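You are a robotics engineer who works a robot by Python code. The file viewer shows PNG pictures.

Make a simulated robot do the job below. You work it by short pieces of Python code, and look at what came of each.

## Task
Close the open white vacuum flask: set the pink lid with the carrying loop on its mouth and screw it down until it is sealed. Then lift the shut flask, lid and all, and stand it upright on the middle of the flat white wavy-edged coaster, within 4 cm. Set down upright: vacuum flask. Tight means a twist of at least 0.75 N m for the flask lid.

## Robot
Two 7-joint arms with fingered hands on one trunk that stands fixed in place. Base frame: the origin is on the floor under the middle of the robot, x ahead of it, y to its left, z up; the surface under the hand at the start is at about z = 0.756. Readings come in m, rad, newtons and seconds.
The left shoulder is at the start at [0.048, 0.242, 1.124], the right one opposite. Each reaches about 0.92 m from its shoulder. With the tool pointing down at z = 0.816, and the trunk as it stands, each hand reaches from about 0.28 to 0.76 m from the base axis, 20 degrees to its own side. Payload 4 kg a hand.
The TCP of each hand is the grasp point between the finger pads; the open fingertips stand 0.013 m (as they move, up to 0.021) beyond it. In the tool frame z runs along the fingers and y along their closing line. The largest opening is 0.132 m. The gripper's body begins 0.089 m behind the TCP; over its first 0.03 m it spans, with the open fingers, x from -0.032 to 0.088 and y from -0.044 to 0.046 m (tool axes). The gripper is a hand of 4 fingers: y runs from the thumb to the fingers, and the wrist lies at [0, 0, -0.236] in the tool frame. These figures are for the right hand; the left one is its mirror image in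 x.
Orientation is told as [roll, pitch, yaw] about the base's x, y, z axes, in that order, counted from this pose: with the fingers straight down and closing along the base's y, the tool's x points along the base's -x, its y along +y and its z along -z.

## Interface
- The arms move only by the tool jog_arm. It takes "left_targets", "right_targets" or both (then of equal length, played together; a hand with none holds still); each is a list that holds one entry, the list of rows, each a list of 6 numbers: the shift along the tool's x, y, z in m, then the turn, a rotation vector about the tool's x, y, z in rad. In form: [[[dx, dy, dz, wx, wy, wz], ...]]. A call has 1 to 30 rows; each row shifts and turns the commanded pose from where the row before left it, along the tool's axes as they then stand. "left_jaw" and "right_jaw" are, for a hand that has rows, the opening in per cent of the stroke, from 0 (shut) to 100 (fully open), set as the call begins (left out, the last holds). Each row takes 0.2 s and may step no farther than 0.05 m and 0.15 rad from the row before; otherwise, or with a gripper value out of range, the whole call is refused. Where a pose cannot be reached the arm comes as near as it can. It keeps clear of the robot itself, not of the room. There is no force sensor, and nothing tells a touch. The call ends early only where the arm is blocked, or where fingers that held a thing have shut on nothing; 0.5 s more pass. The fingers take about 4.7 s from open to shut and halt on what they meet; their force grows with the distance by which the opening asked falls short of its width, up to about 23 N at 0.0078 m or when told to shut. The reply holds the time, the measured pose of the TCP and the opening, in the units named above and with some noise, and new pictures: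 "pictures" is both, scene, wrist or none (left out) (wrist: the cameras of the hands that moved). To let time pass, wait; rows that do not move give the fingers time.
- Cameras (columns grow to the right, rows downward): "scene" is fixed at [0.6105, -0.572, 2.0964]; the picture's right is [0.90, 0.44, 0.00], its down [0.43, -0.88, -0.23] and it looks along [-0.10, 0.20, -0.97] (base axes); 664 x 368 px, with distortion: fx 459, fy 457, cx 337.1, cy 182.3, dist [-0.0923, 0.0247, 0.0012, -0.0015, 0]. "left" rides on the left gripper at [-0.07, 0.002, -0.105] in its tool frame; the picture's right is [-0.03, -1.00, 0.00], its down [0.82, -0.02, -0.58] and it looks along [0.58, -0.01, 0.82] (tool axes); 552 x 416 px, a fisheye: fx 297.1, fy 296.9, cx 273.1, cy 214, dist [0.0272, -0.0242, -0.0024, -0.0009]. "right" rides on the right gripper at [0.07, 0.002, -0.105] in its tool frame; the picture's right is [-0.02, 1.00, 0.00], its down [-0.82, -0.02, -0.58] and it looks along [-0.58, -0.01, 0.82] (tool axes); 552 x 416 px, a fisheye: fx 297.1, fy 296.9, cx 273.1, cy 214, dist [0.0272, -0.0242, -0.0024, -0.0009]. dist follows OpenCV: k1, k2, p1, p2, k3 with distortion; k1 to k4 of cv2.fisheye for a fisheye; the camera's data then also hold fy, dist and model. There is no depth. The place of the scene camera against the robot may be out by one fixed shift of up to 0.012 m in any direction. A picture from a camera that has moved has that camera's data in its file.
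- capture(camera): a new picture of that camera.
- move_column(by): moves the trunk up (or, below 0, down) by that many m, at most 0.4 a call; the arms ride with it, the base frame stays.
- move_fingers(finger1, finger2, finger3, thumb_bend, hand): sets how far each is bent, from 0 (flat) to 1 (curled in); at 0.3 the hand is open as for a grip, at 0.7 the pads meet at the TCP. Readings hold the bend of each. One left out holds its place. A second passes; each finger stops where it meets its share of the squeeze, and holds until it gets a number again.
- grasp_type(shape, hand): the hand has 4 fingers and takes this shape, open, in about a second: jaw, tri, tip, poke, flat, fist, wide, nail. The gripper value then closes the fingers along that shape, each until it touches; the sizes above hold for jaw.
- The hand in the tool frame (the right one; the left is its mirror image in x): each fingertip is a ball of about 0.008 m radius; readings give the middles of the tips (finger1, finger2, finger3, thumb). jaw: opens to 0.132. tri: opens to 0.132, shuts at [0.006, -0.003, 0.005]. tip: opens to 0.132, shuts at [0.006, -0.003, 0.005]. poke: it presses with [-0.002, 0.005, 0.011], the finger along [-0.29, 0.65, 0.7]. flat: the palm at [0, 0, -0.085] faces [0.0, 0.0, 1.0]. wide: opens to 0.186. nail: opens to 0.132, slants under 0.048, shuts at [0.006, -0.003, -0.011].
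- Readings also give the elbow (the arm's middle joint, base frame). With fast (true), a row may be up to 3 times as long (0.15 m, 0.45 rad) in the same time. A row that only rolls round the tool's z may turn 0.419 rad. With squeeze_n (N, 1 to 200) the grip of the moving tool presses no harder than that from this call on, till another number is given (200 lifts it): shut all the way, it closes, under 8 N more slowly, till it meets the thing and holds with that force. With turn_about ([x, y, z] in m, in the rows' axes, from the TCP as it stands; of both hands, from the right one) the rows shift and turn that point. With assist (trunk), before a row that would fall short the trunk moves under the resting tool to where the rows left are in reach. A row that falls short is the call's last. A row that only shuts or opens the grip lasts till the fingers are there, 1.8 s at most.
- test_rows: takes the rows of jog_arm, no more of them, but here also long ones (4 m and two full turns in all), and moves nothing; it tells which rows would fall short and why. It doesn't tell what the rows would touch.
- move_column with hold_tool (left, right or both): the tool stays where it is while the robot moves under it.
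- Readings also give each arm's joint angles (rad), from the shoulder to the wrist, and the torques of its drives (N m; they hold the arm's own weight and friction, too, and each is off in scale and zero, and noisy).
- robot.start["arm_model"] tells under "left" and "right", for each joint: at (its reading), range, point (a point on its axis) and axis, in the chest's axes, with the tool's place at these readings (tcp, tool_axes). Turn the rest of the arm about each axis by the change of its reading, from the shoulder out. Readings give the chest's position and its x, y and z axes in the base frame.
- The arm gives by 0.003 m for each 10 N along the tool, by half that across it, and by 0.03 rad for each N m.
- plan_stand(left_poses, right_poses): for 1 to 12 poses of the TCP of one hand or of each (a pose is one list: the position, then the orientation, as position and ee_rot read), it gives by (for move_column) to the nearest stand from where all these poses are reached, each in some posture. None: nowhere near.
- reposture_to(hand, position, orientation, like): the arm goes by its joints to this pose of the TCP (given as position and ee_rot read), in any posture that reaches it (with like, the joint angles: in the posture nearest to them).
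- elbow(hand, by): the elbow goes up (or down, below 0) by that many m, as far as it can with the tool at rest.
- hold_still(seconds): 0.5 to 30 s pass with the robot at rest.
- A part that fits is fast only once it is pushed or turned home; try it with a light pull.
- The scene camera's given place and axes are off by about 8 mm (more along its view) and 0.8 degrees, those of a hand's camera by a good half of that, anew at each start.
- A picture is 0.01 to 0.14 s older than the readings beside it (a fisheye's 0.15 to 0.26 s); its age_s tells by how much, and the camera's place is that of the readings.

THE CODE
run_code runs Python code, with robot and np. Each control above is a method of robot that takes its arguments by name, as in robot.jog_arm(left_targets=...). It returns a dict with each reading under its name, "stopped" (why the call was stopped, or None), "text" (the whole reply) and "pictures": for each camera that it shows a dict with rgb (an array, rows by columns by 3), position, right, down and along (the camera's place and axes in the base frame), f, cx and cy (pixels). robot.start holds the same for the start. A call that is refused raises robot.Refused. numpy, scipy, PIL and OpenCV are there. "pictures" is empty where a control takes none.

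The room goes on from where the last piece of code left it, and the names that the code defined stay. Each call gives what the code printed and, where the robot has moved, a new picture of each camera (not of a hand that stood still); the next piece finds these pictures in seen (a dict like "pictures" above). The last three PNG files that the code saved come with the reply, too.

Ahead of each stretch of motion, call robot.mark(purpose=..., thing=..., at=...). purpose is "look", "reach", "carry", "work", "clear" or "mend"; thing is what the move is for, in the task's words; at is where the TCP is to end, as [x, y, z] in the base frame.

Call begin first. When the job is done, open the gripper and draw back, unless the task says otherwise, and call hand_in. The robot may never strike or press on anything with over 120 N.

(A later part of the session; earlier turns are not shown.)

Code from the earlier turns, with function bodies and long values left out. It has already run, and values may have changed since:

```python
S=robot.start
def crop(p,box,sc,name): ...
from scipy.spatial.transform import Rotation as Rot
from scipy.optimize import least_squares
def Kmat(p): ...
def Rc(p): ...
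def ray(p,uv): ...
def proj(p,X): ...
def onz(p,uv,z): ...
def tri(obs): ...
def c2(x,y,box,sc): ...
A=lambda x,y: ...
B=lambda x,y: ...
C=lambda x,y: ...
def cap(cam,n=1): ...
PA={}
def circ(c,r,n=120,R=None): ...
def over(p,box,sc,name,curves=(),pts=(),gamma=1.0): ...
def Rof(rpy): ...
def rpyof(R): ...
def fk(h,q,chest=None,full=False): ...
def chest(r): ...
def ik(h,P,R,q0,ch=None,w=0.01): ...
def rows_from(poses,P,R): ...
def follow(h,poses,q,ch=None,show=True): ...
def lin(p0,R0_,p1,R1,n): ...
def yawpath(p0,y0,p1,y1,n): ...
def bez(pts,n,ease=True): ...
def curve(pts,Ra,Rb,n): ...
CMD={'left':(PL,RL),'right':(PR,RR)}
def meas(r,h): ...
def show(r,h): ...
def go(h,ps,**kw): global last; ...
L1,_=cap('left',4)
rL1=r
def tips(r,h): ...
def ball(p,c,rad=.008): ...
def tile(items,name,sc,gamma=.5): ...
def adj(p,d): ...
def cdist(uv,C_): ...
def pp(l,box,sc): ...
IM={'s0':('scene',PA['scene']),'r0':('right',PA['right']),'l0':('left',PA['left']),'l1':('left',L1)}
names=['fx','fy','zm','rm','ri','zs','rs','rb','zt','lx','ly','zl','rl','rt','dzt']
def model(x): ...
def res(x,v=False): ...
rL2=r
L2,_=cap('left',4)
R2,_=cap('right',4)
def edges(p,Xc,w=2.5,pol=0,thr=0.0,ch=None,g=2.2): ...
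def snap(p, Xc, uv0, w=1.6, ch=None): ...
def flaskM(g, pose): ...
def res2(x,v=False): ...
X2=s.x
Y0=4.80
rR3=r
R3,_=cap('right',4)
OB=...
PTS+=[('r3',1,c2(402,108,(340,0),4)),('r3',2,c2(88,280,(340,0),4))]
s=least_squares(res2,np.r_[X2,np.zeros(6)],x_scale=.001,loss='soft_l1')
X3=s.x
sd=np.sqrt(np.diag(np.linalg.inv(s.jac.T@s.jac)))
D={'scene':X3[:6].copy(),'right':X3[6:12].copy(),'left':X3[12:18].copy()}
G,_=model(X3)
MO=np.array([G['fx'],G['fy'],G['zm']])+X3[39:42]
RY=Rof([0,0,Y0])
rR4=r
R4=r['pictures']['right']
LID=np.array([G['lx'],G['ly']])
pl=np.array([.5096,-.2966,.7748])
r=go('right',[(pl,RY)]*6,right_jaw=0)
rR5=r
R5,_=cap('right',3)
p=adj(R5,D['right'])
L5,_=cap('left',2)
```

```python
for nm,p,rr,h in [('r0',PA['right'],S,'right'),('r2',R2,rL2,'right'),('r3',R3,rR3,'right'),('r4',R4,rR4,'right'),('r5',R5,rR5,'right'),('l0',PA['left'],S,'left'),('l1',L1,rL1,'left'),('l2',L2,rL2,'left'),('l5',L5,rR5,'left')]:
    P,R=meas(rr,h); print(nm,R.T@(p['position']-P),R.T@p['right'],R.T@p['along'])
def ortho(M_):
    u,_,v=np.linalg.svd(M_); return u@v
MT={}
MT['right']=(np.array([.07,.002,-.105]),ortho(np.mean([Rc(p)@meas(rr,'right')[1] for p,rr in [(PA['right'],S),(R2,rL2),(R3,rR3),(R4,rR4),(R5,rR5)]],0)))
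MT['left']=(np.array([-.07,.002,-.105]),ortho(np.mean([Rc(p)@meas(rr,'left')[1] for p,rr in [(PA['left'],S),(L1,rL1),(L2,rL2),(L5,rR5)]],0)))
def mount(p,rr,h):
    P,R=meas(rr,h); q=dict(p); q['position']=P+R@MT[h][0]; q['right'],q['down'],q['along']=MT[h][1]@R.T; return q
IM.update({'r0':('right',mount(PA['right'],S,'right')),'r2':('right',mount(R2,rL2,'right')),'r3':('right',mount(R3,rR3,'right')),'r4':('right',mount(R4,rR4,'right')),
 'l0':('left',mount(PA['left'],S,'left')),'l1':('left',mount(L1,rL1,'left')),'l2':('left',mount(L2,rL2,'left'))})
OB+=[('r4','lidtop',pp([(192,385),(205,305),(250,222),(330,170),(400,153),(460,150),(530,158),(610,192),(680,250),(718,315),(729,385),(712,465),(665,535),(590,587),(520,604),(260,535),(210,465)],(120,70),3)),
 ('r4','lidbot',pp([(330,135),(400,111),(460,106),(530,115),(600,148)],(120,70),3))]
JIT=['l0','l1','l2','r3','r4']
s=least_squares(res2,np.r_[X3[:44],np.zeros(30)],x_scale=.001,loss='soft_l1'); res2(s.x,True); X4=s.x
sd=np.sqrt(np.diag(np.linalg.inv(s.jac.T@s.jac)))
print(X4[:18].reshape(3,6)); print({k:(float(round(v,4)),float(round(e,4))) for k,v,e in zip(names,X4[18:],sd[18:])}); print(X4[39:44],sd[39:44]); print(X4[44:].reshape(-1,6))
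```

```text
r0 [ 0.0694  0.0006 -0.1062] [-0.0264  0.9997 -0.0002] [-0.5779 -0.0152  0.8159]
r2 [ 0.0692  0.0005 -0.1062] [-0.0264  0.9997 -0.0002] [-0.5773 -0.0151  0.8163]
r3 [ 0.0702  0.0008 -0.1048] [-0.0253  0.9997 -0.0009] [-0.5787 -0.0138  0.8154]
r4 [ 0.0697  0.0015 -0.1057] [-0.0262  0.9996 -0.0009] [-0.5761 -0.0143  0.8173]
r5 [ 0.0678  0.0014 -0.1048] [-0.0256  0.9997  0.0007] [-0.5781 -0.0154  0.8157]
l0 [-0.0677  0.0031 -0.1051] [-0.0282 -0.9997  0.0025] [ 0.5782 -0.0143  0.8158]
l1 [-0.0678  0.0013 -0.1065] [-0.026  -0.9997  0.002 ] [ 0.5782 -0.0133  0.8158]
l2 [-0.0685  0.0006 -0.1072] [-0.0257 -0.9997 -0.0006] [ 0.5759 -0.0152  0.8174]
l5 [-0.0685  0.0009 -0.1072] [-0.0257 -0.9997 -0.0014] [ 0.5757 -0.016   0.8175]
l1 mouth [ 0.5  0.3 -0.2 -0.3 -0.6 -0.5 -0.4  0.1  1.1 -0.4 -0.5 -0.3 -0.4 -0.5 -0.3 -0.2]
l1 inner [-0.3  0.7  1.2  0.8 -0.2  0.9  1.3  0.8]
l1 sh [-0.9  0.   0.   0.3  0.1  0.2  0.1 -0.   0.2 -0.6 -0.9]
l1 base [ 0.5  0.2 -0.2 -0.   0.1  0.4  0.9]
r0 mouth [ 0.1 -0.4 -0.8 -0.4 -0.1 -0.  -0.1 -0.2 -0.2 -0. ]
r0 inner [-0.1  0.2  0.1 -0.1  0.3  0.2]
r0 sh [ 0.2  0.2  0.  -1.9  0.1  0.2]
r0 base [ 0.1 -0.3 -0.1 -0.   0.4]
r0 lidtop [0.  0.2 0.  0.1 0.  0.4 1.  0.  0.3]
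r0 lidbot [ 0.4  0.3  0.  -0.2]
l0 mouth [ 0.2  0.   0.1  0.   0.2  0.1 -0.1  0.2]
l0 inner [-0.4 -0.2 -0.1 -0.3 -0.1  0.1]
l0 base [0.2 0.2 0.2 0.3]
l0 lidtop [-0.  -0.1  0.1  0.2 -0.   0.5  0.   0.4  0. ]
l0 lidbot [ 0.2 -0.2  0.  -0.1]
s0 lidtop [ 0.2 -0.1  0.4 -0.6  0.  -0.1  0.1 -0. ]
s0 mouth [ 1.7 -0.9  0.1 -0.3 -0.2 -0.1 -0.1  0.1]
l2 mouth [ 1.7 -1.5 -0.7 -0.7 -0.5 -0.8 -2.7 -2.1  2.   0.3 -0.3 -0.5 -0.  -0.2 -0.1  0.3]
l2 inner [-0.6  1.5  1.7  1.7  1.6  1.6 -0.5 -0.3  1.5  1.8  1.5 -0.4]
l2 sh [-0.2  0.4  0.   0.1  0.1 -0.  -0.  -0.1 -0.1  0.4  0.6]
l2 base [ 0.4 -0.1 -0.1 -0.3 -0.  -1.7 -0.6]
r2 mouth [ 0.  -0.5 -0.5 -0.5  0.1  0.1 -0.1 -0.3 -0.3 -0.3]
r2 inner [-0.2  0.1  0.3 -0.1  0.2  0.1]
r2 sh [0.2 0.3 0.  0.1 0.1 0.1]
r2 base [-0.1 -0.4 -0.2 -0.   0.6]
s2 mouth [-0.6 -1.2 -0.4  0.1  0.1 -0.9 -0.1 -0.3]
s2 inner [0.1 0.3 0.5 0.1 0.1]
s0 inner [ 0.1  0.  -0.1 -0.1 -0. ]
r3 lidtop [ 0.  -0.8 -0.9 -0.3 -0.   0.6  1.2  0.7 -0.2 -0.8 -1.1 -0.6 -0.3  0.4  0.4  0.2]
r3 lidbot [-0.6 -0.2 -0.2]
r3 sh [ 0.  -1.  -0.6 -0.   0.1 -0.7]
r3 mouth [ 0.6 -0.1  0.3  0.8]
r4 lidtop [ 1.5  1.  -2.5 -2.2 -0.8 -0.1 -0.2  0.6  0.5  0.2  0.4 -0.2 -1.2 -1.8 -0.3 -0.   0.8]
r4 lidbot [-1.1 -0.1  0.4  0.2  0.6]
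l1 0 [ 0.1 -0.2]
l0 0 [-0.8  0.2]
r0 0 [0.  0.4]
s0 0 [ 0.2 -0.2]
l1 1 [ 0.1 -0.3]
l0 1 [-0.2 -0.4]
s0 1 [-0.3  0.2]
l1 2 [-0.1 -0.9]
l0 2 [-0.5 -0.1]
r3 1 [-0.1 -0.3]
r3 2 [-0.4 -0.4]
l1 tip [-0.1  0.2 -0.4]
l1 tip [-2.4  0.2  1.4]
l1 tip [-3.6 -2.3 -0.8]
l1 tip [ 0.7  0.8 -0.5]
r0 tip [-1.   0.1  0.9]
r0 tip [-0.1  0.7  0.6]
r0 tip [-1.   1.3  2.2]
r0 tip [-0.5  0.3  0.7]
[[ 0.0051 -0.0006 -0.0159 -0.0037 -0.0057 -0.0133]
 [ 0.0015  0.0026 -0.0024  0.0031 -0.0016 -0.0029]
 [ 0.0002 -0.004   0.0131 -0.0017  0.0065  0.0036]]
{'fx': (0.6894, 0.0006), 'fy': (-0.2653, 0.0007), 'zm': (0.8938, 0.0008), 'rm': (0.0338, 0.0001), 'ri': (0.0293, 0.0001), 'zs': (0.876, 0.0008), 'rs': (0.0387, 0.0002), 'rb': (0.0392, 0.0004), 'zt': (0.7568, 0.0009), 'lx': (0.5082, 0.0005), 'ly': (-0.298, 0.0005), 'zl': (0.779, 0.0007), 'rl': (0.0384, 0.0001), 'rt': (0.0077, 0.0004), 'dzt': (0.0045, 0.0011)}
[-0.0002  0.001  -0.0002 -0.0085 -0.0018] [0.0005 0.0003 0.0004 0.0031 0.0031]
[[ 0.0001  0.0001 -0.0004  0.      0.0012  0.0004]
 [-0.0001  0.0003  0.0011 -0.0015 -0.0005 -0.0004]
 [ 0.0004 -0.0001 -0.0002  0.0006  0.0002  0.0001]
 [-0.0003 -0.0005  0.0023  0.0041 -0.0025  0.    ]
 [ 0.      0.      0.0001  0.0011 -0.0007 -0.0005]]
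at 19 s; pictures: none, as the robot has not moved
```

```python
D={'scene':X4[:6].copy(),'right':X4[6:12].copy(),'left':X4[12:18].copy()}; G,_=model(X4)
MO=np.array([G['fx'],G['fy'],G['zm']])+X4[39:42]; print('MO',MO)
ph=np.array([.6895,-.2642,.9185])
ps=curve([pl,[.505,-.2966,.90],[.52,-.295,.985],[.6895,-.2642,.96],ph],RY,RY,15)
print(np.array([p for p,_ in ps]))
t=robot.test_rows(right_targets=[rows_from(ps,*CMD['right'])])['text']; print(t)
if t.startswith('every'):
    robot.mark(purpose='carry',thing='pink lid',at=[.6895,-.2642,.899])
    r=go('right',ps); print(r['text']); rR6=r
    L6,_=cap('left',4); R6,_=cap('right',4)
    Pm,Rm=meas(r,'right')
    M2=flaskM(G,[*MO,*X4[42:44]])
    cv=[circ(Pm+[-.0007,0,.0048],G['rl']),circ(Pm+[-.0007,0,-.0174],G['rl']),M2['mouth'],M2['sh'],M2['base']]
    over(adj(mount(L6,r,'left'),D['left']),(100,0,450,230),3,'a.png',cv,gamma=.6)
    over(adj(mount(R6,r,'right'),D['right']),(120,30,430,320),3,'b.png',cv,gamma=.6)
```

```text
MO [ 0.6892 -0.2643  0.8936]
[[ 0.5093 -0.2966  0.7859]
 [ 0.509  -0.2966  0.8015]
 [ 0.5094 -0.2964  0.821 ]
 [ 0.5111 -0.2961  0.8434]
 [ 0.5153 -0.2953  0.868 ]
 [ 0.5237 -0.2938  0.8933]
 [ 0.5382 -0.2912  0.9167]
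 [ 0.559  -0.2876  0.9349]
 [ 0.5839 -0.2831  0.9461]
 [ 0.6098 -0.2785  0.9507]
 [ 0.6343 -0.2742  0.9501]
 [ 0.6561 -0.2702  0.9458]
 [ 0.6737 -0.2671  0.9384]
 [ 0.6856 -0.2649  0.9287]
 [ 0.6895 -0.2642  0.9185]]
every row is in reach
right fingertips at the last pose, as now bent (base frame): [[0.726, -0.243, 0.913], [0.729, -0.279, 0.913], [0.651, -0.286, 0.913], [0.648, -0.249, 0.913]]
t 22.6 stopped None right pos [0.6906, -0.2638, 0.918] rot [-0.005, -0.001, -1.487] w 0.0598
  q [1.707, 0.45, -1.518, 0.869, -1.593, 1.639, -2.808] tau [17.12, 0.09, 6.43, 0.17, -0.02, -0.02, 0.02]
  cmd [ 0.6895 -0.2642  0.9185] [ 0.      0.     -1.4832]
t: 22.6
left_position: [0.6869, -0.2625, 0.8318]
left_ee_rot: [-0.001, -1.389, -1.043]
left_gripper_width: 0.0673
left_shape: jaw
left_bend: [0.48, 0.48, 0.5, 0.5]
left_fingertips: [[-0.0176, 0.0435, 0.0048], [0.0181, 0.0439, 0.0049], [0.0175, -0.0419, 0.0047], [-0.019, -0.0397, 0.0051]]
left_joint angles: [1.276, -0.113, -1.672, 0.78, -2.416, -0.161, -1.004]
left_joint torques: [12.71, -3.25, 6.23, 1.4, 0.42, -1.31, -0.05]
left_elbow: [0.3655, 0.171, 0.9864]
right_position: [0.6906, -0.2638, 0.918]
right_ee_rot: [-0.005, -0.001, -1.487]
right_gripper_width: 0.0598
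right_shape: jaw
right_bend: [0.53, 0.53, 0.52, 0.51]
right_fingertips: [[0.0175, 0.0366, 0.0056], [-0.0186, 0.0373, 0.0051], [-0.0179, -0.0388, 0.0053], [0.0196, -0.0378, 0.0049]]
right_joint angles: [1.707, 0.45, -1.518, 0.869, -1.593, 1.639, -2.808]
right_joint torques: [17.12, 0.09, 6.43, 0.17, -0.02, -0.02, 0.02]
right_elbow: [0.38, -0.3702, 1.1389]
right joints allow a turn about the tool's z of: [5.76, -0.175]
trunk travel left (down, up): [-0.352, 0.404]
chest position: [0.0289, -0.0002, 1.1265]
chest axes: [[0.9941, 0.0, -0.1088], [0.0, 1.0, 0.0], [0.1088, 0.0, 0.9941]]
at 23 s; pictures: scene, right, a.png, b.png
```

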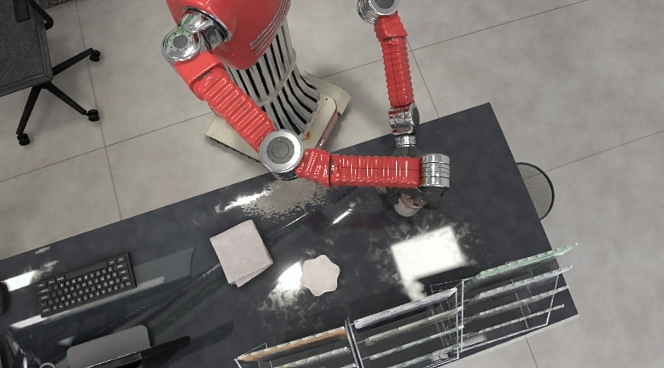

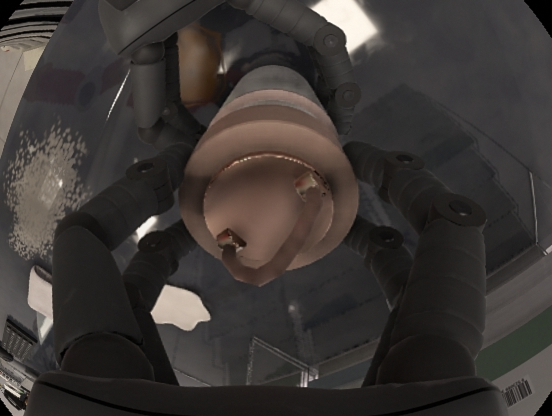

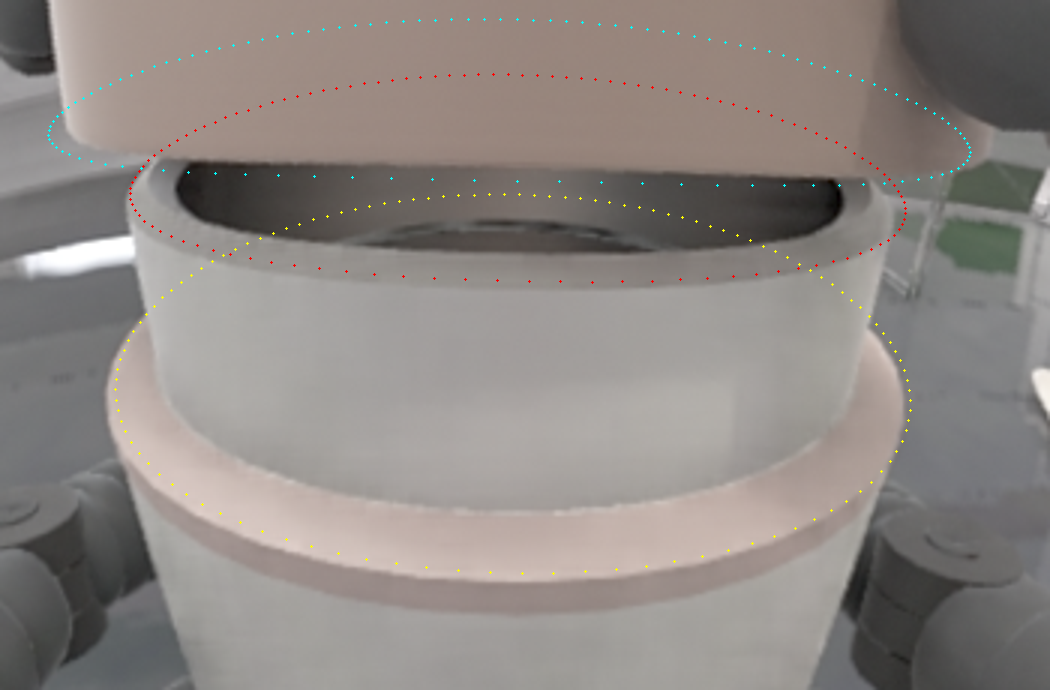

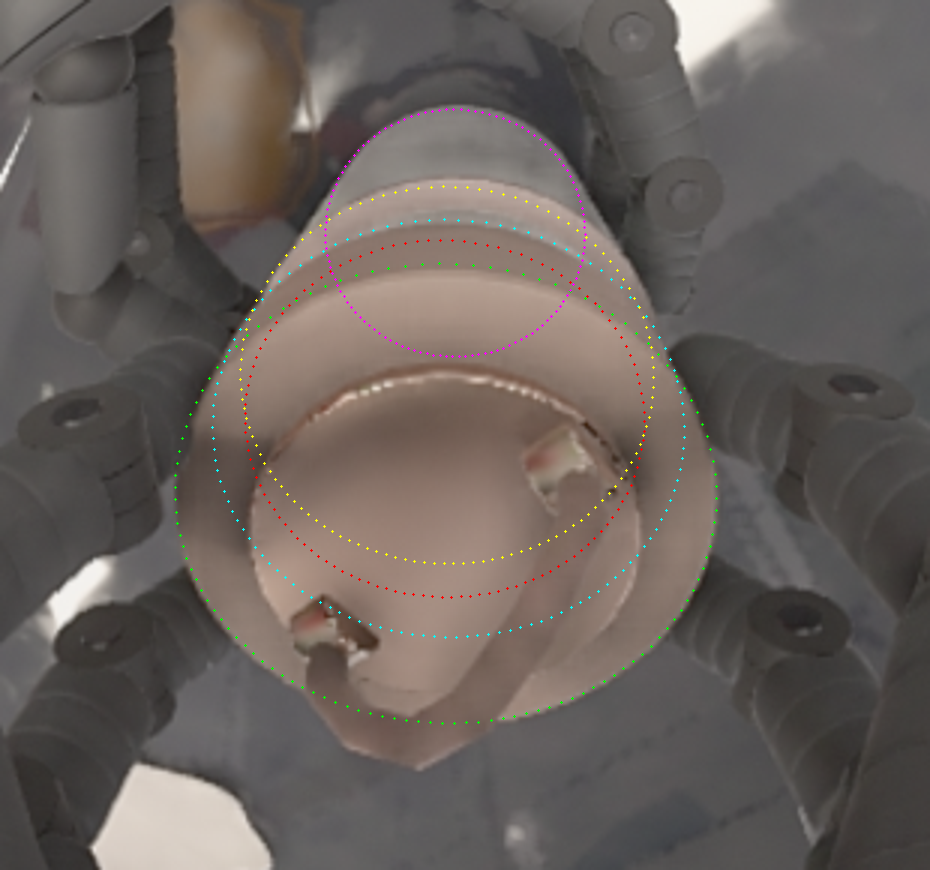

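```python
pL=adj(mount(L6,rR6,'left'),D['left']); pR=adj(mount(R6,rR6,'right'),D['right'])
def side_res(p,uv,c,a,rad):
    d=ray(p,uv); n=np.cross(d,a); n/=np.linalg.norm(n,axis=1)[:,None]
    return (np.abs(n@(c-p['position']))-rad)
aL=lambda l:pp(l,(100,0),3); bR=lambda l:pp(l,(120,30),3)
oL={'lidbot':aL([(100,150),(200,160),(350,163),(520,167),(700,172),(850,177),(940,174)]),
    'lidside':aL([(51,10),(56,60),(63,115),(992,138)]),
    'neck':aL([(131,225),(141,290),(150,340),(890,235),(876,300),(862,360)]),
    'mouth':aL([(250,266),(380,283),(520,289),(660,287),(780,273)]),
    'sh':aL([(107,390),(122,342),(240,526),(380,569),(520,579),(660,569),(780,535),(904,405),(890,355)])}
oR={'lidbot':bR([(340,245),(400,228),(450,224),(500,229),(560,247)]),'lidtop':bR([(179,500),(190,430),(300,303),(380,275),(450,269),(520,278),(600,312),(700,420),(716,500),(690,600),(620,680),(520,720),(240,640)]),
    'sh':bR([(340,207),(390,186),(450,178),(510,185),(570,210)])}
def rel(x,v=False):
    c=MO+x[:3]; l=c+x[3:6]; Rl=Rot.from_rotvec([x[6],x[7],0]).as_matrix(); tl=X4[42:44]+x[8:10]; Mf=flaskM(G,[*c,*tl]); af=Rot.from_rotvec([*tl,0]).as_matrix()[:,2]
    rl=G['rl']+x[10]; Mf['lidbot']=circ(l,rl,R=Rl); Mf['lidtop']=circ(l+Rl[:,2]*.0222,rl,R=Rl)
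    q=adj(pR,x[11:17]); o=[]
    for k in('lidbot','mouth','sh'): o.append(cdist(oL[k],proj(pL,Mf[k]))/.7)
    o.append(side_res(pL,oL['lidside'],l,Rl[:,2],rl)/.0002); o.append(side_res(pL,oL['neck'],c,af,G['rm']+x[17])/.0002)
    for k in oR: o.append(cdist(oR[k],proj(q,Mf[k]))/.7)
    if v: print([e.round(1) for e in o])
    return np.concatenate(o+[x[:3]/.002,x[6:8]/.01,x[8:10]/.004,[x[10]/.0002,x[17]/.0002],x[11:14]/.0015,x[14:17]/.002])
s=least_squares(rel,np.r_[0,0,0,0,0,.008,np.zeros(12)],x_scale=.001); rel(s.x,True); print(s.x); print(np.sqrt(np.diag(np.linalg.inv(s.jac.T@s.jac))))
XR=s.x
```

```text
[array([-1.2, -0.5,  0.4,  0.5,  0.8, -0. , -0.6]), array([ 0. , -0.8, -0.8, -0.6,  0.9]), array([-0.5, -0.2,  2.5, -0.2,  0.1, -0.4,  0.4, -0.2,  0. ]), array([-0.2,  0.3,  0.8,  1.3]), array([-1.1, -0. ,  0.6, -0.9, -0.1,  0.5]), array([-0.6,  0.2,  0.3,  0.3, -0.5]), array([ 1.1,  0.9, -0.7, -0.2,  0.1,  0.1,  1. ,  0.6,  1.1,  0.3, -1.9, -0.8,  1. ]), array([-1.3, -0.9, -0.2, -0.2, -0.3])]
[ 0.0004  0.0006 -0.0002 -0.0005 -0.0016  0.0075  0.0033  0.006  -0.0003 -0.0022  0.0002 -0.001   0.0007  0.     -0.0009 -0.0006 -0.0003 -0.0002]
[0.0001 0.0001 0.0001 0.0002 0.0003 0.0002 0.0047 0.0039 0.0032 0.0027 0.0002 0.0003 0.0004 0.0005 0.0019 0.0019 0.002  0.0001]
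at 23 s; pictures: none, as the robot has not moved
```

```python
xy=np.array([.6899,-.2627])
robot.mark(purpose='carry',thing='pink lid',at=[*xy.tolist(),.899])
r=go('right',[(np.r_[xy,z],RY) for z in (.916,.912,.908,.904,.9015)])
rR7=r; L7,_=cap('left',2); over(L7,(100,0,450,230),3,'a.png',gamma=.6)
print(r['right_fingertips'],r['left_position'],r['left_joint torques'])
```

```text
t 24.1 stopped None right pos [0.691, -0.2637, 0.8996] rot [0.0, -0.005, -1.488] w 0.0598
  q [1.681, 0.454, -1.524, 0.88, -1.604, 1.609, -2.8] tau [17.23, -0.36, 6.56, 0.69, 0.38, -0.06, 0.0]
  cmd [ 0.6899 -0.2627  0.9015] [ 0.      0.     -1.4832]
[[0.0175, 0.0366, 0.0056], [-0.0186, 0.0373, 0.0051], [-0.0179, -0.0388, 0.0053], [0.0196, -0.0378, 0.0049]] [0.6869, -0.2624, 0.8317] [12.97, -4.23, 5.97, 1.48, 0.43, -1.28, -0.1]
at 24 s; pictures: scene, right, a.png
```

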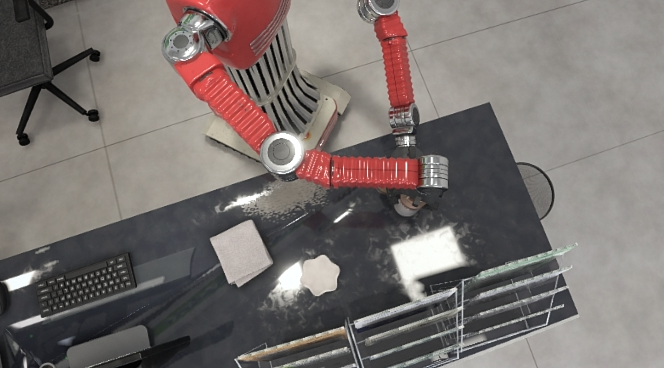

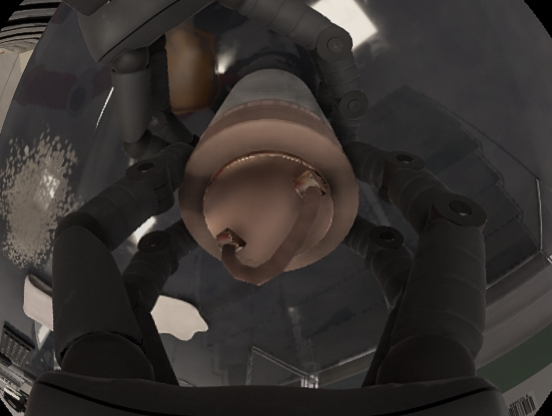

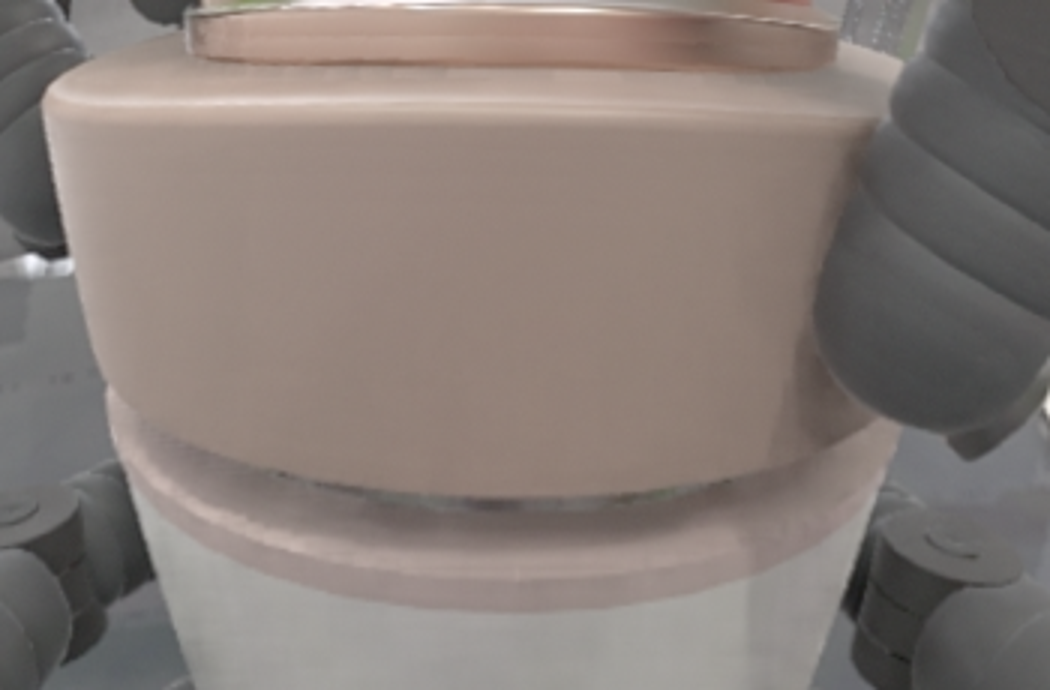

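```python
r=go('right',[(np.r_[xy,z],RY) for z in (.8995,.8975)])
rR8=r; L8,_=cap('left',2); over(L8,(100,0,450,230),3,'a.png',gamma=.6)
print(r['right_fingertips'],r['left_position'],r['left_joint torques'])
```

```text
t 25.0 stopped None right pos [0.6909, -0.2634, 0.8992] rot [0.001, -0.005, -1.489] w 0.0598
  q [1.679, 0.452, -1.524, 0.878, -1.604, 1.607, -2.798] tau [14.06, -1.88, 5.38, 0.3, 0.63, -0.26, -0.04]
  cmd [ 0.6899 -0.2627  0.8975] [ 0.      0.     -1.4832]
[[0.0175, 0.0366, 0.0056], [-0.0186, 0.0373, 0.0051], [-0.0179, -0.0388, 0.0053], [0.0196, -0.0378, 0.0049]] [0.687, -0.2626, 0.8324] [13.01, -5.25, 6.25, 2.25, 0.42, -1.66, -0.1]
at 25 s; pictures: scene, a.png
```

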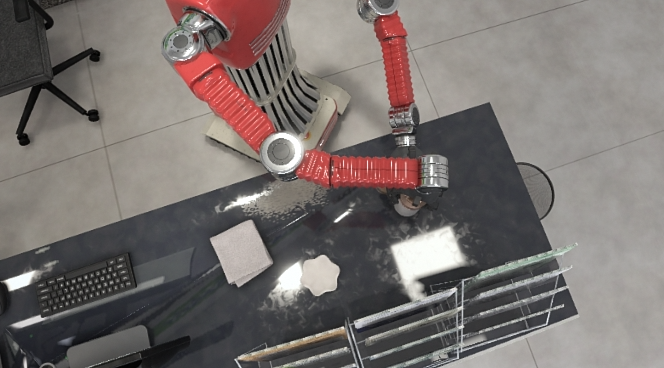

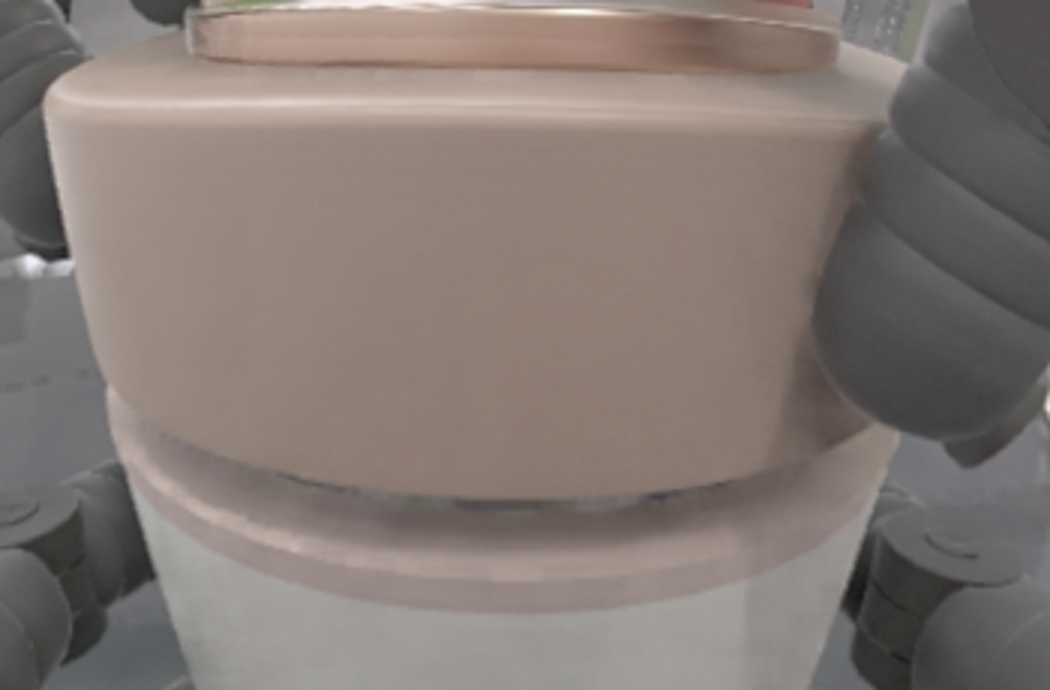

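```python
robot.mark(purpose='work',thing='pink lid',at=[.690,-.263,.895])
xy=np.array([.6899,-.2631]); TH=0.0; Z0=.8975; PITCH=.0035
def turn(ths,**kw):
    global TH
    r=go('right',[(np.r_[xy,Z0-PITCH*t/(2*np.pi)],Rof([0,0,Y0-t])) for t in ths],**kw); TH=ths[-1]
    Pm,Rm=meas(r,'right'); print('  TH',TH,'lag',Rot.from_matrix(Rm.T@CMD['right'][1]).as_rotvec(),'tips',r['right_fingertips'])
    print('  left',r['left_position'],r['left_ee_rot'],r['left_joint torques'],r['left_fingertips'])
    return r
r=turn(np.cumsum([.12,.22]+[.3]*11+[.2]))
rR9=r; L9,_=cap('left',2); over(L9,(0,0,552,416),2,'a.png',gamma=.6)
```

```text
t 28.3 stopped None right pos [0.6886, -0.2619, 0.8983] rot [0.007, -0.004, 0.962] w 0.06
  q [1.679, 0.457, -1.518, 0.887, -1.599, 1.609, 1.037] tau [15.02, -0.66, 5.69, -0.08, -0.05, -0.48, 0.04]
  cmd [ 0.6899 -0.2631  0.8954] [0.   0.   0.96]
  TH 3.8399999999999994 lag [0.007 0.004 0.002] tips [[0.0175, 0.0366, 0.0056], [-0.0186, 0.0373, 0.0051], [-0.0179, -0.0388, 0.0053], [0.0192, -0.0392, 0.0049]]
  left [0.6874, -0.2625, 0.8324] [-0.009, -1.388, -1.036] [12.94, -6.34, 6.56, 4.3, 0.32, -1.98, -0.21] [[-0.0176, 0.0435, 0.0048], [0.0181, 0.0439, 0.0049], [0.0175, -0.0419, 0.0047], [-0.019, -0.0397, 0.0051]]
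at 28 s; pictures: scene, right, a.png
```

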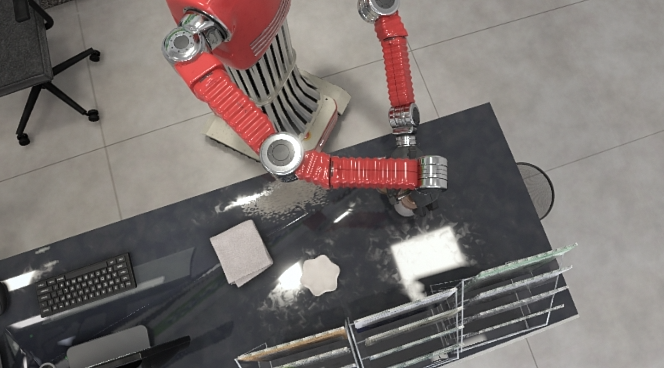

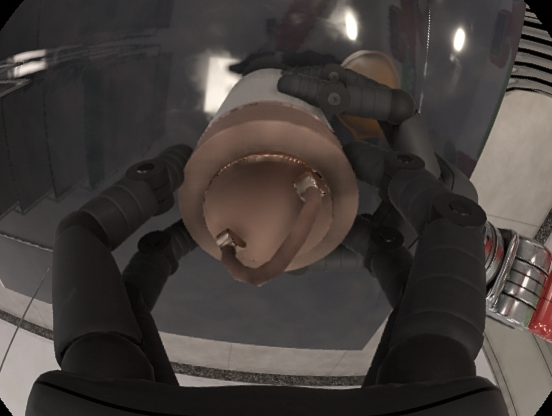

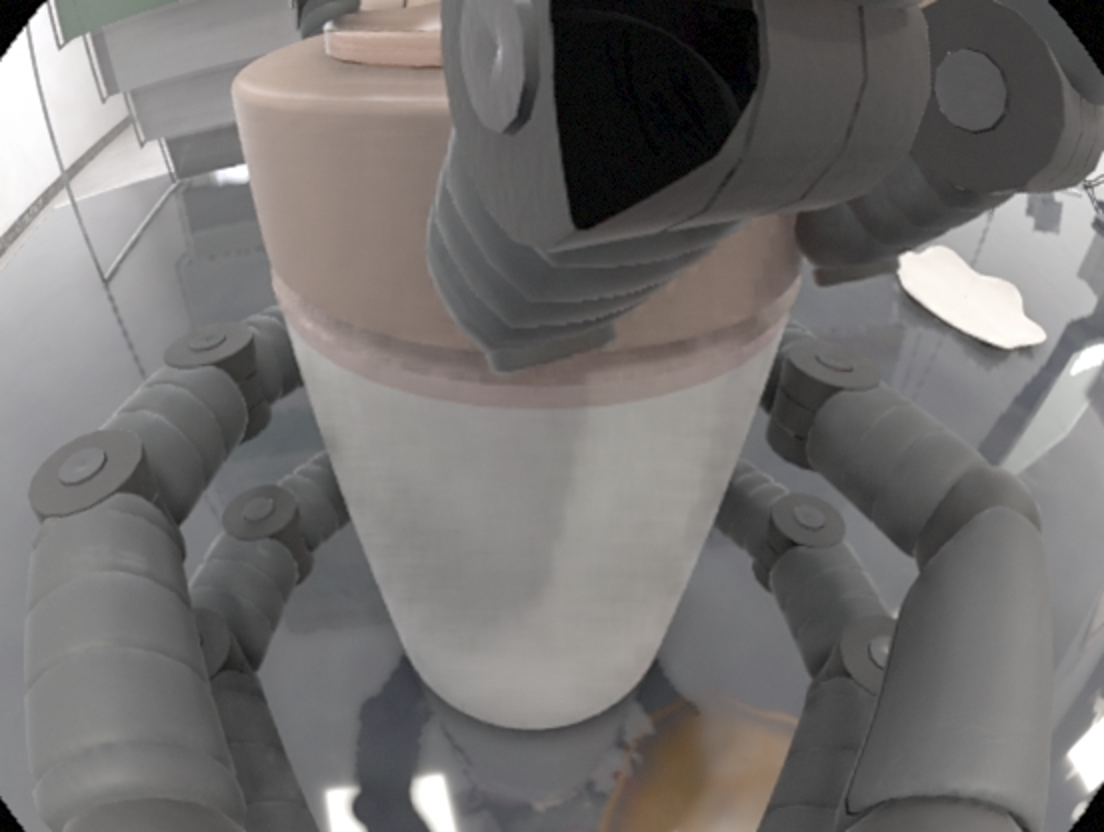

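```python
PITCH=.0033
r=turn(TH+np.cumsum([.2,.3,.3,.2]))
if r['right_joint torques'][6]<.3 and r['stopped'] is None:
    r=turn(TH+np.cumsum([.2,.25,.25,.15]))
print(r['text'])
rR10=r; L10,_=cap('left',2); over(L10,(0,0,552,416),2,'a.png',gamma=.6)
```

```text
t 29.6 stopped None right pos [0.6905, -0.2622, 0.8976] rot [0.002, -0.004, -0.036] w 0.06
  q [1.672, 0.461, -1.508, 0.895, -1.611, 1.607, 2.039] tau [14.9, -0.48, 5.8, -0.27, 0.15, -0.2, 0.03]
  cmd [ 0.6899 -0.2631  0.895 ] [ 0.    0.   -0.04]
  TH 4.84 lag [0.002 0.004 0.004] tips [[0.0175, 0.0366, 0.0056], [-0.0186, 0.0373, 0.0051], [-0.0179, -0.0388, 0.0053], [0.0192, -0.0392, 0.0049]]
  left [0.687, -0.2628, 0.8324] [-0.001, -1.39, -1.047] [12.88, -6.4, 7.25, 3.24, 0.3, -1.86, -0.17] [[-0.0176, 0.0435, 0.0048], [0.0181, 0.0439, 0.0049], [0.0175, -0.0419, 0.0047], [-0.019, -0.0397, 0.0051]]
t 31.2 stopped None right pos [0.6898, -0.2626, 0.896] rot [0.0, -0.002, -0.889] w 0.06
  q [1.669, 0.456, -1.497, 0.887, -1.623, 1.614, 2.889] tau [14.77, -0.33, 5.66, 0.51, 0.19, -0.26, 0.08]
  cmd [ 0.6899 -0.2631  0.8945] [ 0.    0.   -0.89]
  TH 5.6899999999999995 lag [0.    0.002 0.001] tips [[0.0175, 0.0366, 0.0056], [-0.0186, 0.0373, 0.0051], [-0.0179, -0.0388, 0.0053], [0.0192, -0.0392, 0.0049]]
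  left [0.687, -0.2628, 0.8324] [-0.008, -1.389, -1.039] [13.01, -6.2, 6.61, 2.94, 0.38, -1.94, -0.09] [[-0.0176, 0.0435, 0.0048], [0.0181, 0.0439, 0.0049], [0.0175, -0.0419, 0.0047], [-0.019, -0.0397, 0.0051]]
t: 31.2
left_position: [0.687, -0.2628, 0.8324]
left_ee_rot: [-0.008, -1.389, -1.039]
left_gripper_width: 0.0673
left_shape: jaw
left_bend: [0.48, 0.48, 0.5, 0.5]
left_fingertips: [[-0.0176, 0.0435, 0.0048], [0.0181, 0.0439, 0.0049], [0.0175, -0.0419, 0.0047], [-0.019, -0.0397, 0.0051]]
left_joint angles: [1.283, -0.108, -1.674, 0.789, -2.414, -0.159, -1.0]
left_joint torques: [13.01, -6.2, 6.61, 2.94, 0.38, -1.94, -0.09]
left_elbow: [0.3681, 0.1713, 0.984]
right_position: [0.6898, -0.2626, 0.896]
right_ee_rot: [0.0, -0.002, -0.889]
right_gripper_width: 0.06
right_shape: jaw
right_bend: [0.53, 0.53, 0.52, 0.51]
right_fingertips: [[0.0175, 0.0366, 0.0056], [-0.0186, 0.0373, 0.0051], [-0.0179, -0.0388, 0.0053], [0.0192, -0.0392, 0.0049]]
right_joint angles: [1.669, 0.456, -1.497, 0.887, -1.623, 1.614, 2.889]
right_joint torques: [14.77, -0.33, 5.66, 0.51, 0.19, -0.26, 0.08]
right_elbow: [0.3778, -0.3692, 1.1194]
right joints allow a turn about the tool's z of: [0.0, -5.76]
trunk travel left (down, up): [-0.352, 0.404]
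chest position: [0.0287, 0.0006, 1.1238]
chest axes: [[0.9939, 0.0, -0.1102], [0.0, 1.0, -0.0001], [0.1102, 0.0001, 0.9939]]
at 31 s; pictures: scene, right, a.png
```

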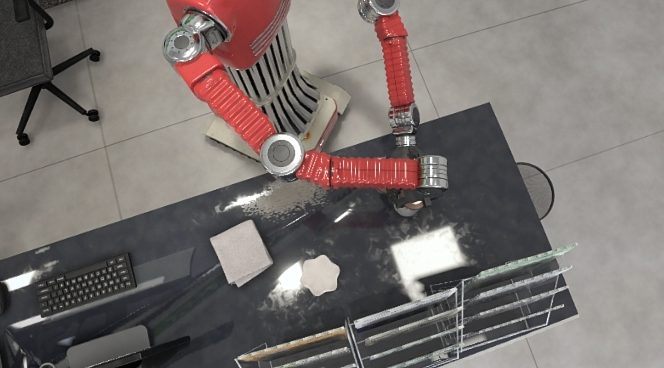

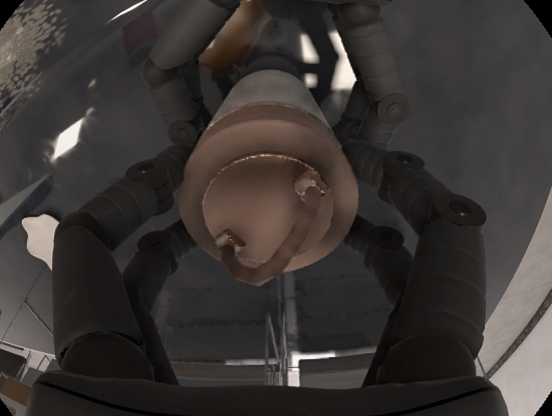

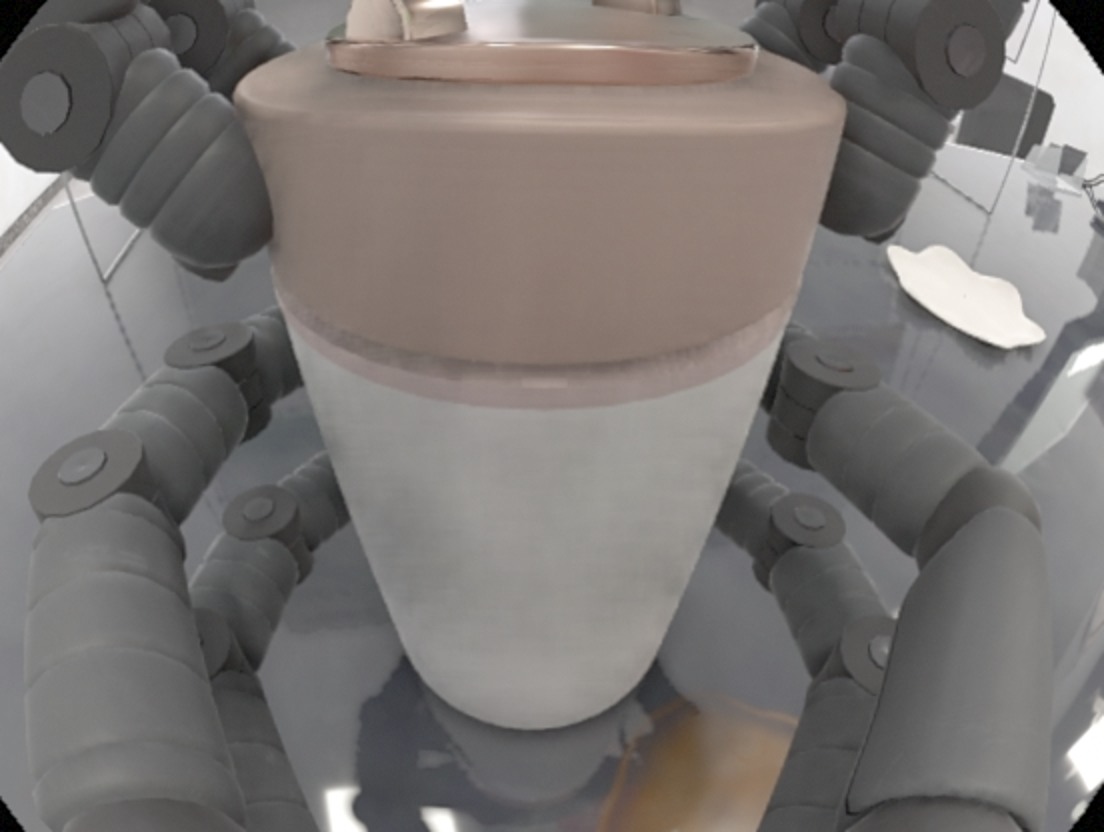

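```python
robot.mark(purpose='reach',thing='pink lid',at=[.690,-.263,.896])
r=go('right',[CMD['right']],right_jaw=62); print(r['right_fingertips'])
tp=np.array(r['right_fingertips']); rad=np.hypot(tp[:,0],tp[:,1]); print(rad)
if rad.min()>.048 and rad.max()<.056:
    ths=TH-np.cumsum([.15,.3]+[.4]*8+[.35,.2]); ZG=.8965
    ps=[(np.r_[xy,ZG],Rof([0,0,Y0-t])) for t in ths]
    ps[0]=(np.r_[xy,ZG],Rof([0,0,Y0-TH+.14]))
    r=go('right',ps); TH=ths[-1]; print(TH,r['left_position'],r['left_joint torques'])
    if r['stopped'] is None:
        r=go('right',[CMD['right']],right_jaw=0); print(r['right_fingertips'])
rR11=r; L11,_=cap('left',2); R11,_=cap('right',2); over(L11,(0,0,552,416),2,'a.png',gamma=.6)
```

```text
t 32.6 stopped None right pos [0.6905, -0.2632, 0.8937] rot [0.001, 0.002, -0.893] w 0.0814
  q [1.665, 0.456, -1.497, 0.883, -1.623, 1.613, 2.889] tau [16.77, -0.04, 6.45, 0.3, 0.08, 0.05, -0.02]
  cmd [ 0.6899 -0.2631  0.8945] [ 0.    0.   -0.89]
[[0.0185, 0.0491, 0.0051], [-0.0182, 0.0495, 0.0049], [-0.0183, -0.0483, 0.0052], [0.0189, -0.0495, 0.0047]]
[0.0525 0.0527 0.0517 0.053 ]
t 35.4 stopped None right pos [0.6898, -0.2637, 0.8971] rot [-0.003, 0.0, -2.968] w 0.0821
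  q [1.676, 0.456, -1.511, 0.883, -1.607, 1.609, -1.318] tau [16.54, 0.1, 6.7, 0.48, 0.08, -0.05, 0.01]
  cmd [ 0.6899 -0.2631  0.8965] [ 0.      0.     -2.9732]
1.4900000000000002 [0.6871, -0.263, 0.8324] [12.96, -4.02, 6.56, 1.51, 0.44, -1.32, -0.08]
t 36.9 stopped None right pos [0.6894, -0.2638, 0.8963] rot [-0.003, 0.002, -2.975] w 0.0602
  q [1.674, 0.456, -1.513, 0.881, -1.607, 1.609, -1.312] tau [17.17, -0.7, 6.79, 0.61, 0.16, -0.06, -0.05]
  cmd [ 0.6899 -0.2631  0.8965] [ 0.      0.     -2.9732]
[[0.0184, 0.0374, 0.0052], [-0.0181, 0.0392, 0.005], [-0.0183, -0.039, 0.0058], [0.0197, -0.0368, 0.0052]]
at 37 s; pictures: scene, right, a.png
```

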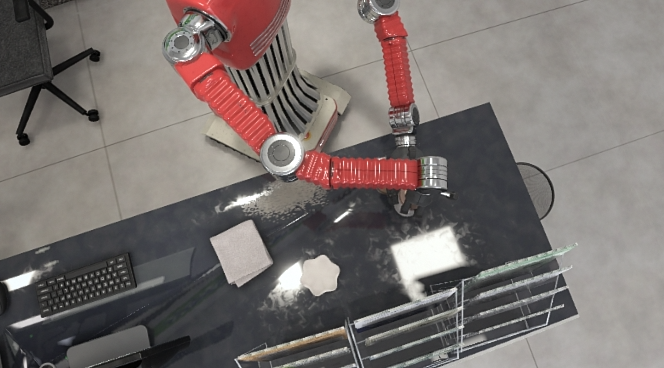

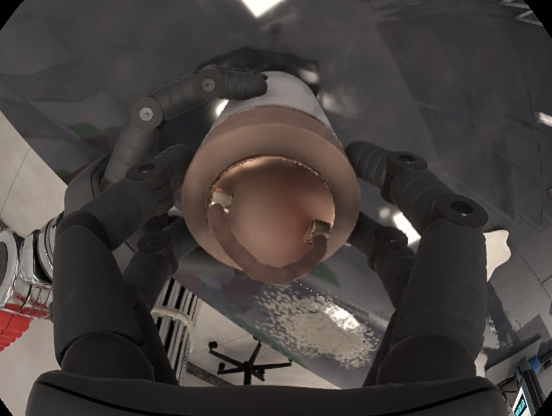

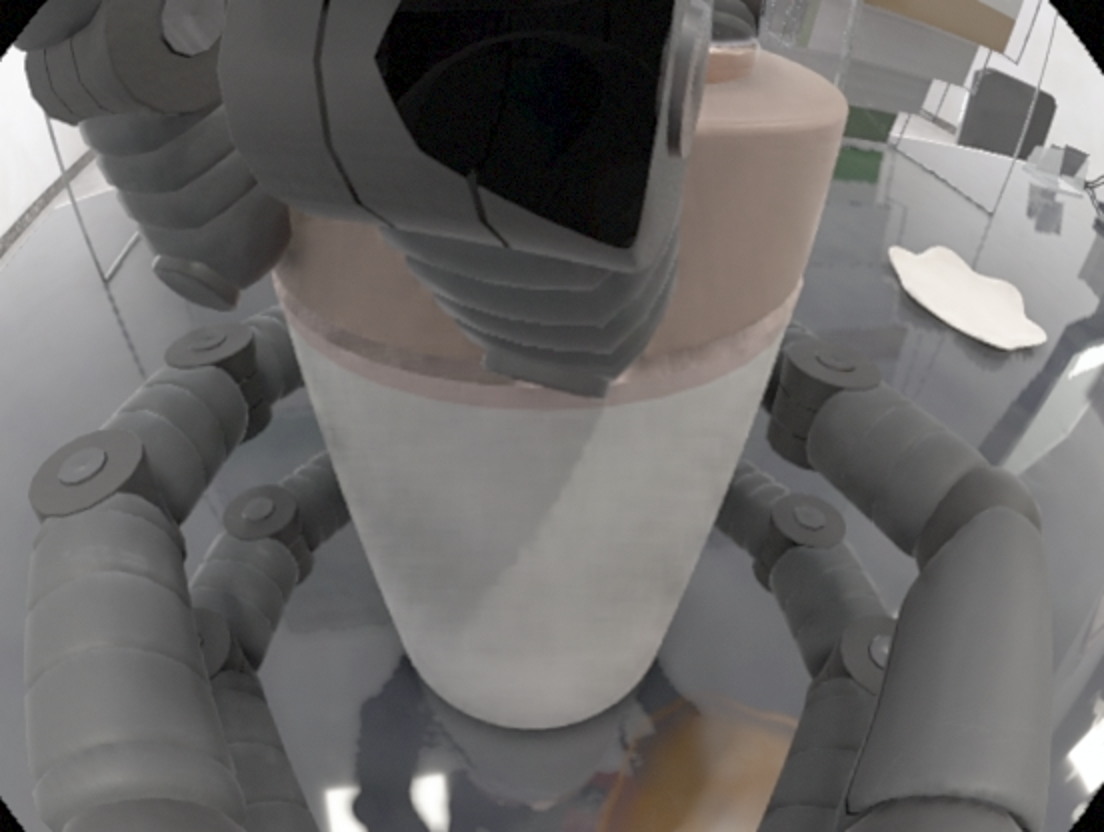

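```python
robot.mark(purpose='work',thing='pink lid',at=[.690,-.263,.894])
Z0=.8963
while TH<5.2:
    r=turn(TH+np.cumsum([.17,.18,.15]))
    if r['stopped'] is not None or r['right_joint torques'][6]>.25: break
rR12=r; L12,_=cap('left',2); R12,_=cap('right',2); over(L12,(0,0,552,416),2,'a.png',gamma=.6)
```

```text
t 37.9 stopped None right pos [0.689, -0.2626, 0.896] rot [0.001, -0.003, 2.836] w 0.0601
  q [1.672, 0.456, -1.508, 0.885, -1.613, 1.613, -0.834] tau [16.23, 0.18, 6.48, -1.78, -0.26, -0.3, 0.87]
  cmd [ 0.6899 -0.2631  0.8953] [0.   0.   2.81]
  TH 1.9900000000000002 lag [0.001 0.003 0.026] tips [[0.0184, 0.0374, 0.0052], [-0.018, 0.0402, 0.0047], [-0.018, -0.0382, 0.0053], [0.018, -0.0376, 0.0047]]
  left [0.6845, -0.2613, 0.8332] [-0.007, -1.39, -1.06] [12.78, -5.1, 7.09, 2.06, 0.9, -1.21, 0.09] [[-0.018, 0.0446, 0.0053], [0.0181, 0.0439, 0.0049], [0.0175, -0.0419, 0.0047], [-0.019, -0.0397, 0.0051]]
at 38 s; pictures: scene, right, a.png
```

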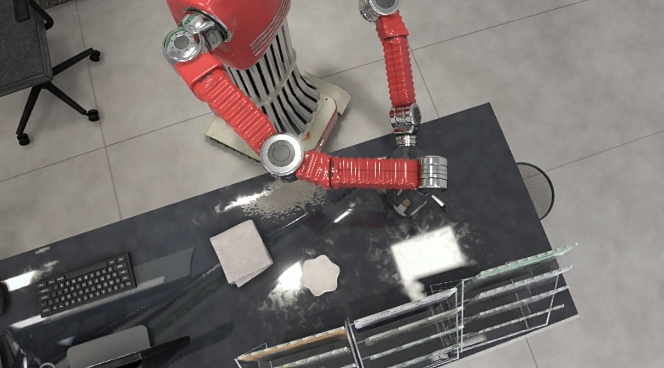

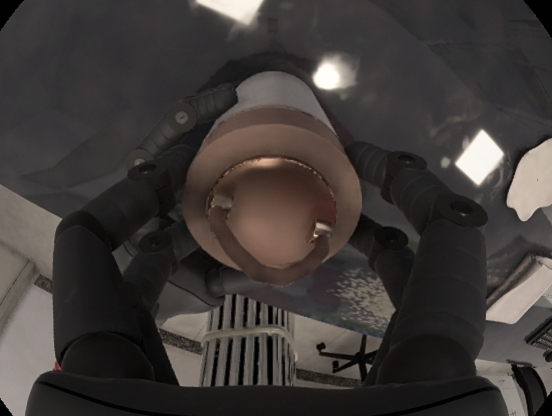

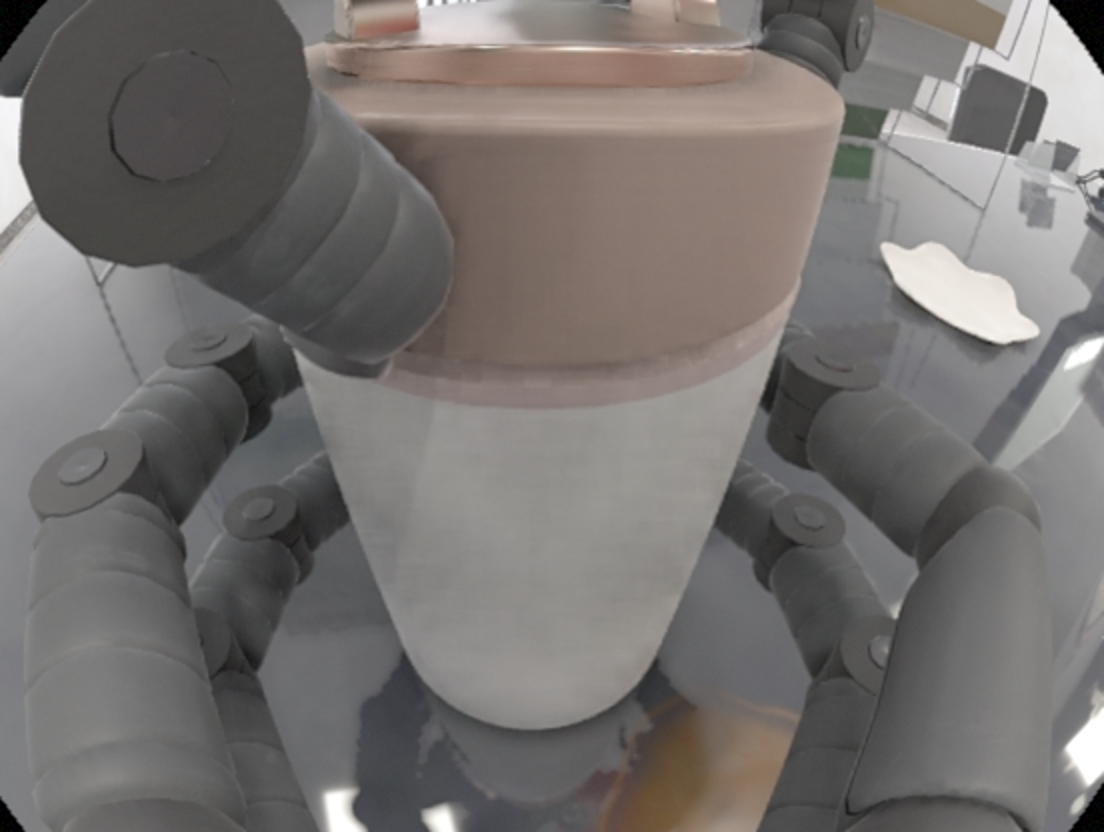

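```python
r=turn(TH+np.cumsum([.05,.05,.04]))
rR13=r; L13,_=cap('left',2); R13,_=cap('right',2)
tile([(R11,(170,90,380,300),[]),(R12,(170,90,380,300),[]),(R13,(170,90,380,300),[])],'b.png',3,.7)
over(L13,(0,0,552,416),2,'a.png',gamma=.6)
```

```text
t 38.7 stopped None right pos [0.6894, -0.2604, 0.896] rot [0.002, -0.001, 2.71] w 0.06
  q [1.672, 0.456, -1.508, 0.89, -1.616, 1.614, -0.707] tau [16.46, 1.74, 6.03, -1.93, -0.73, -0.42, 1.17]
  cmd [ 0.6899 -0.2631  0.8952] [0.   0.   2.67]
  TH 2.1300000000000003 lag [0.002 0.001 0.04 ] tips [[0.0184, 0.0374, 0.0052], [-0.018, 0.0402, 0.0047], [-0.018, -0.0382, 0.0053], [0.018, -0.0376, 0.0047]]
  left [0.6847, -0.2631, 0.8332] [-0.013, -1.387, -1.069] [12.96, -3.76, 6.54, 1.77, 0.86, -1.15, 0.2] [[-0.018, 0.0446, 0.0053], [0.0176, 0.0454, 0.0051], [0.0185, -0.0392, 0.0044], [-0.0181, -0.0386, 0.0052]]
at 39 s; pictures: scene, right, t.png, b.png, a.png
```

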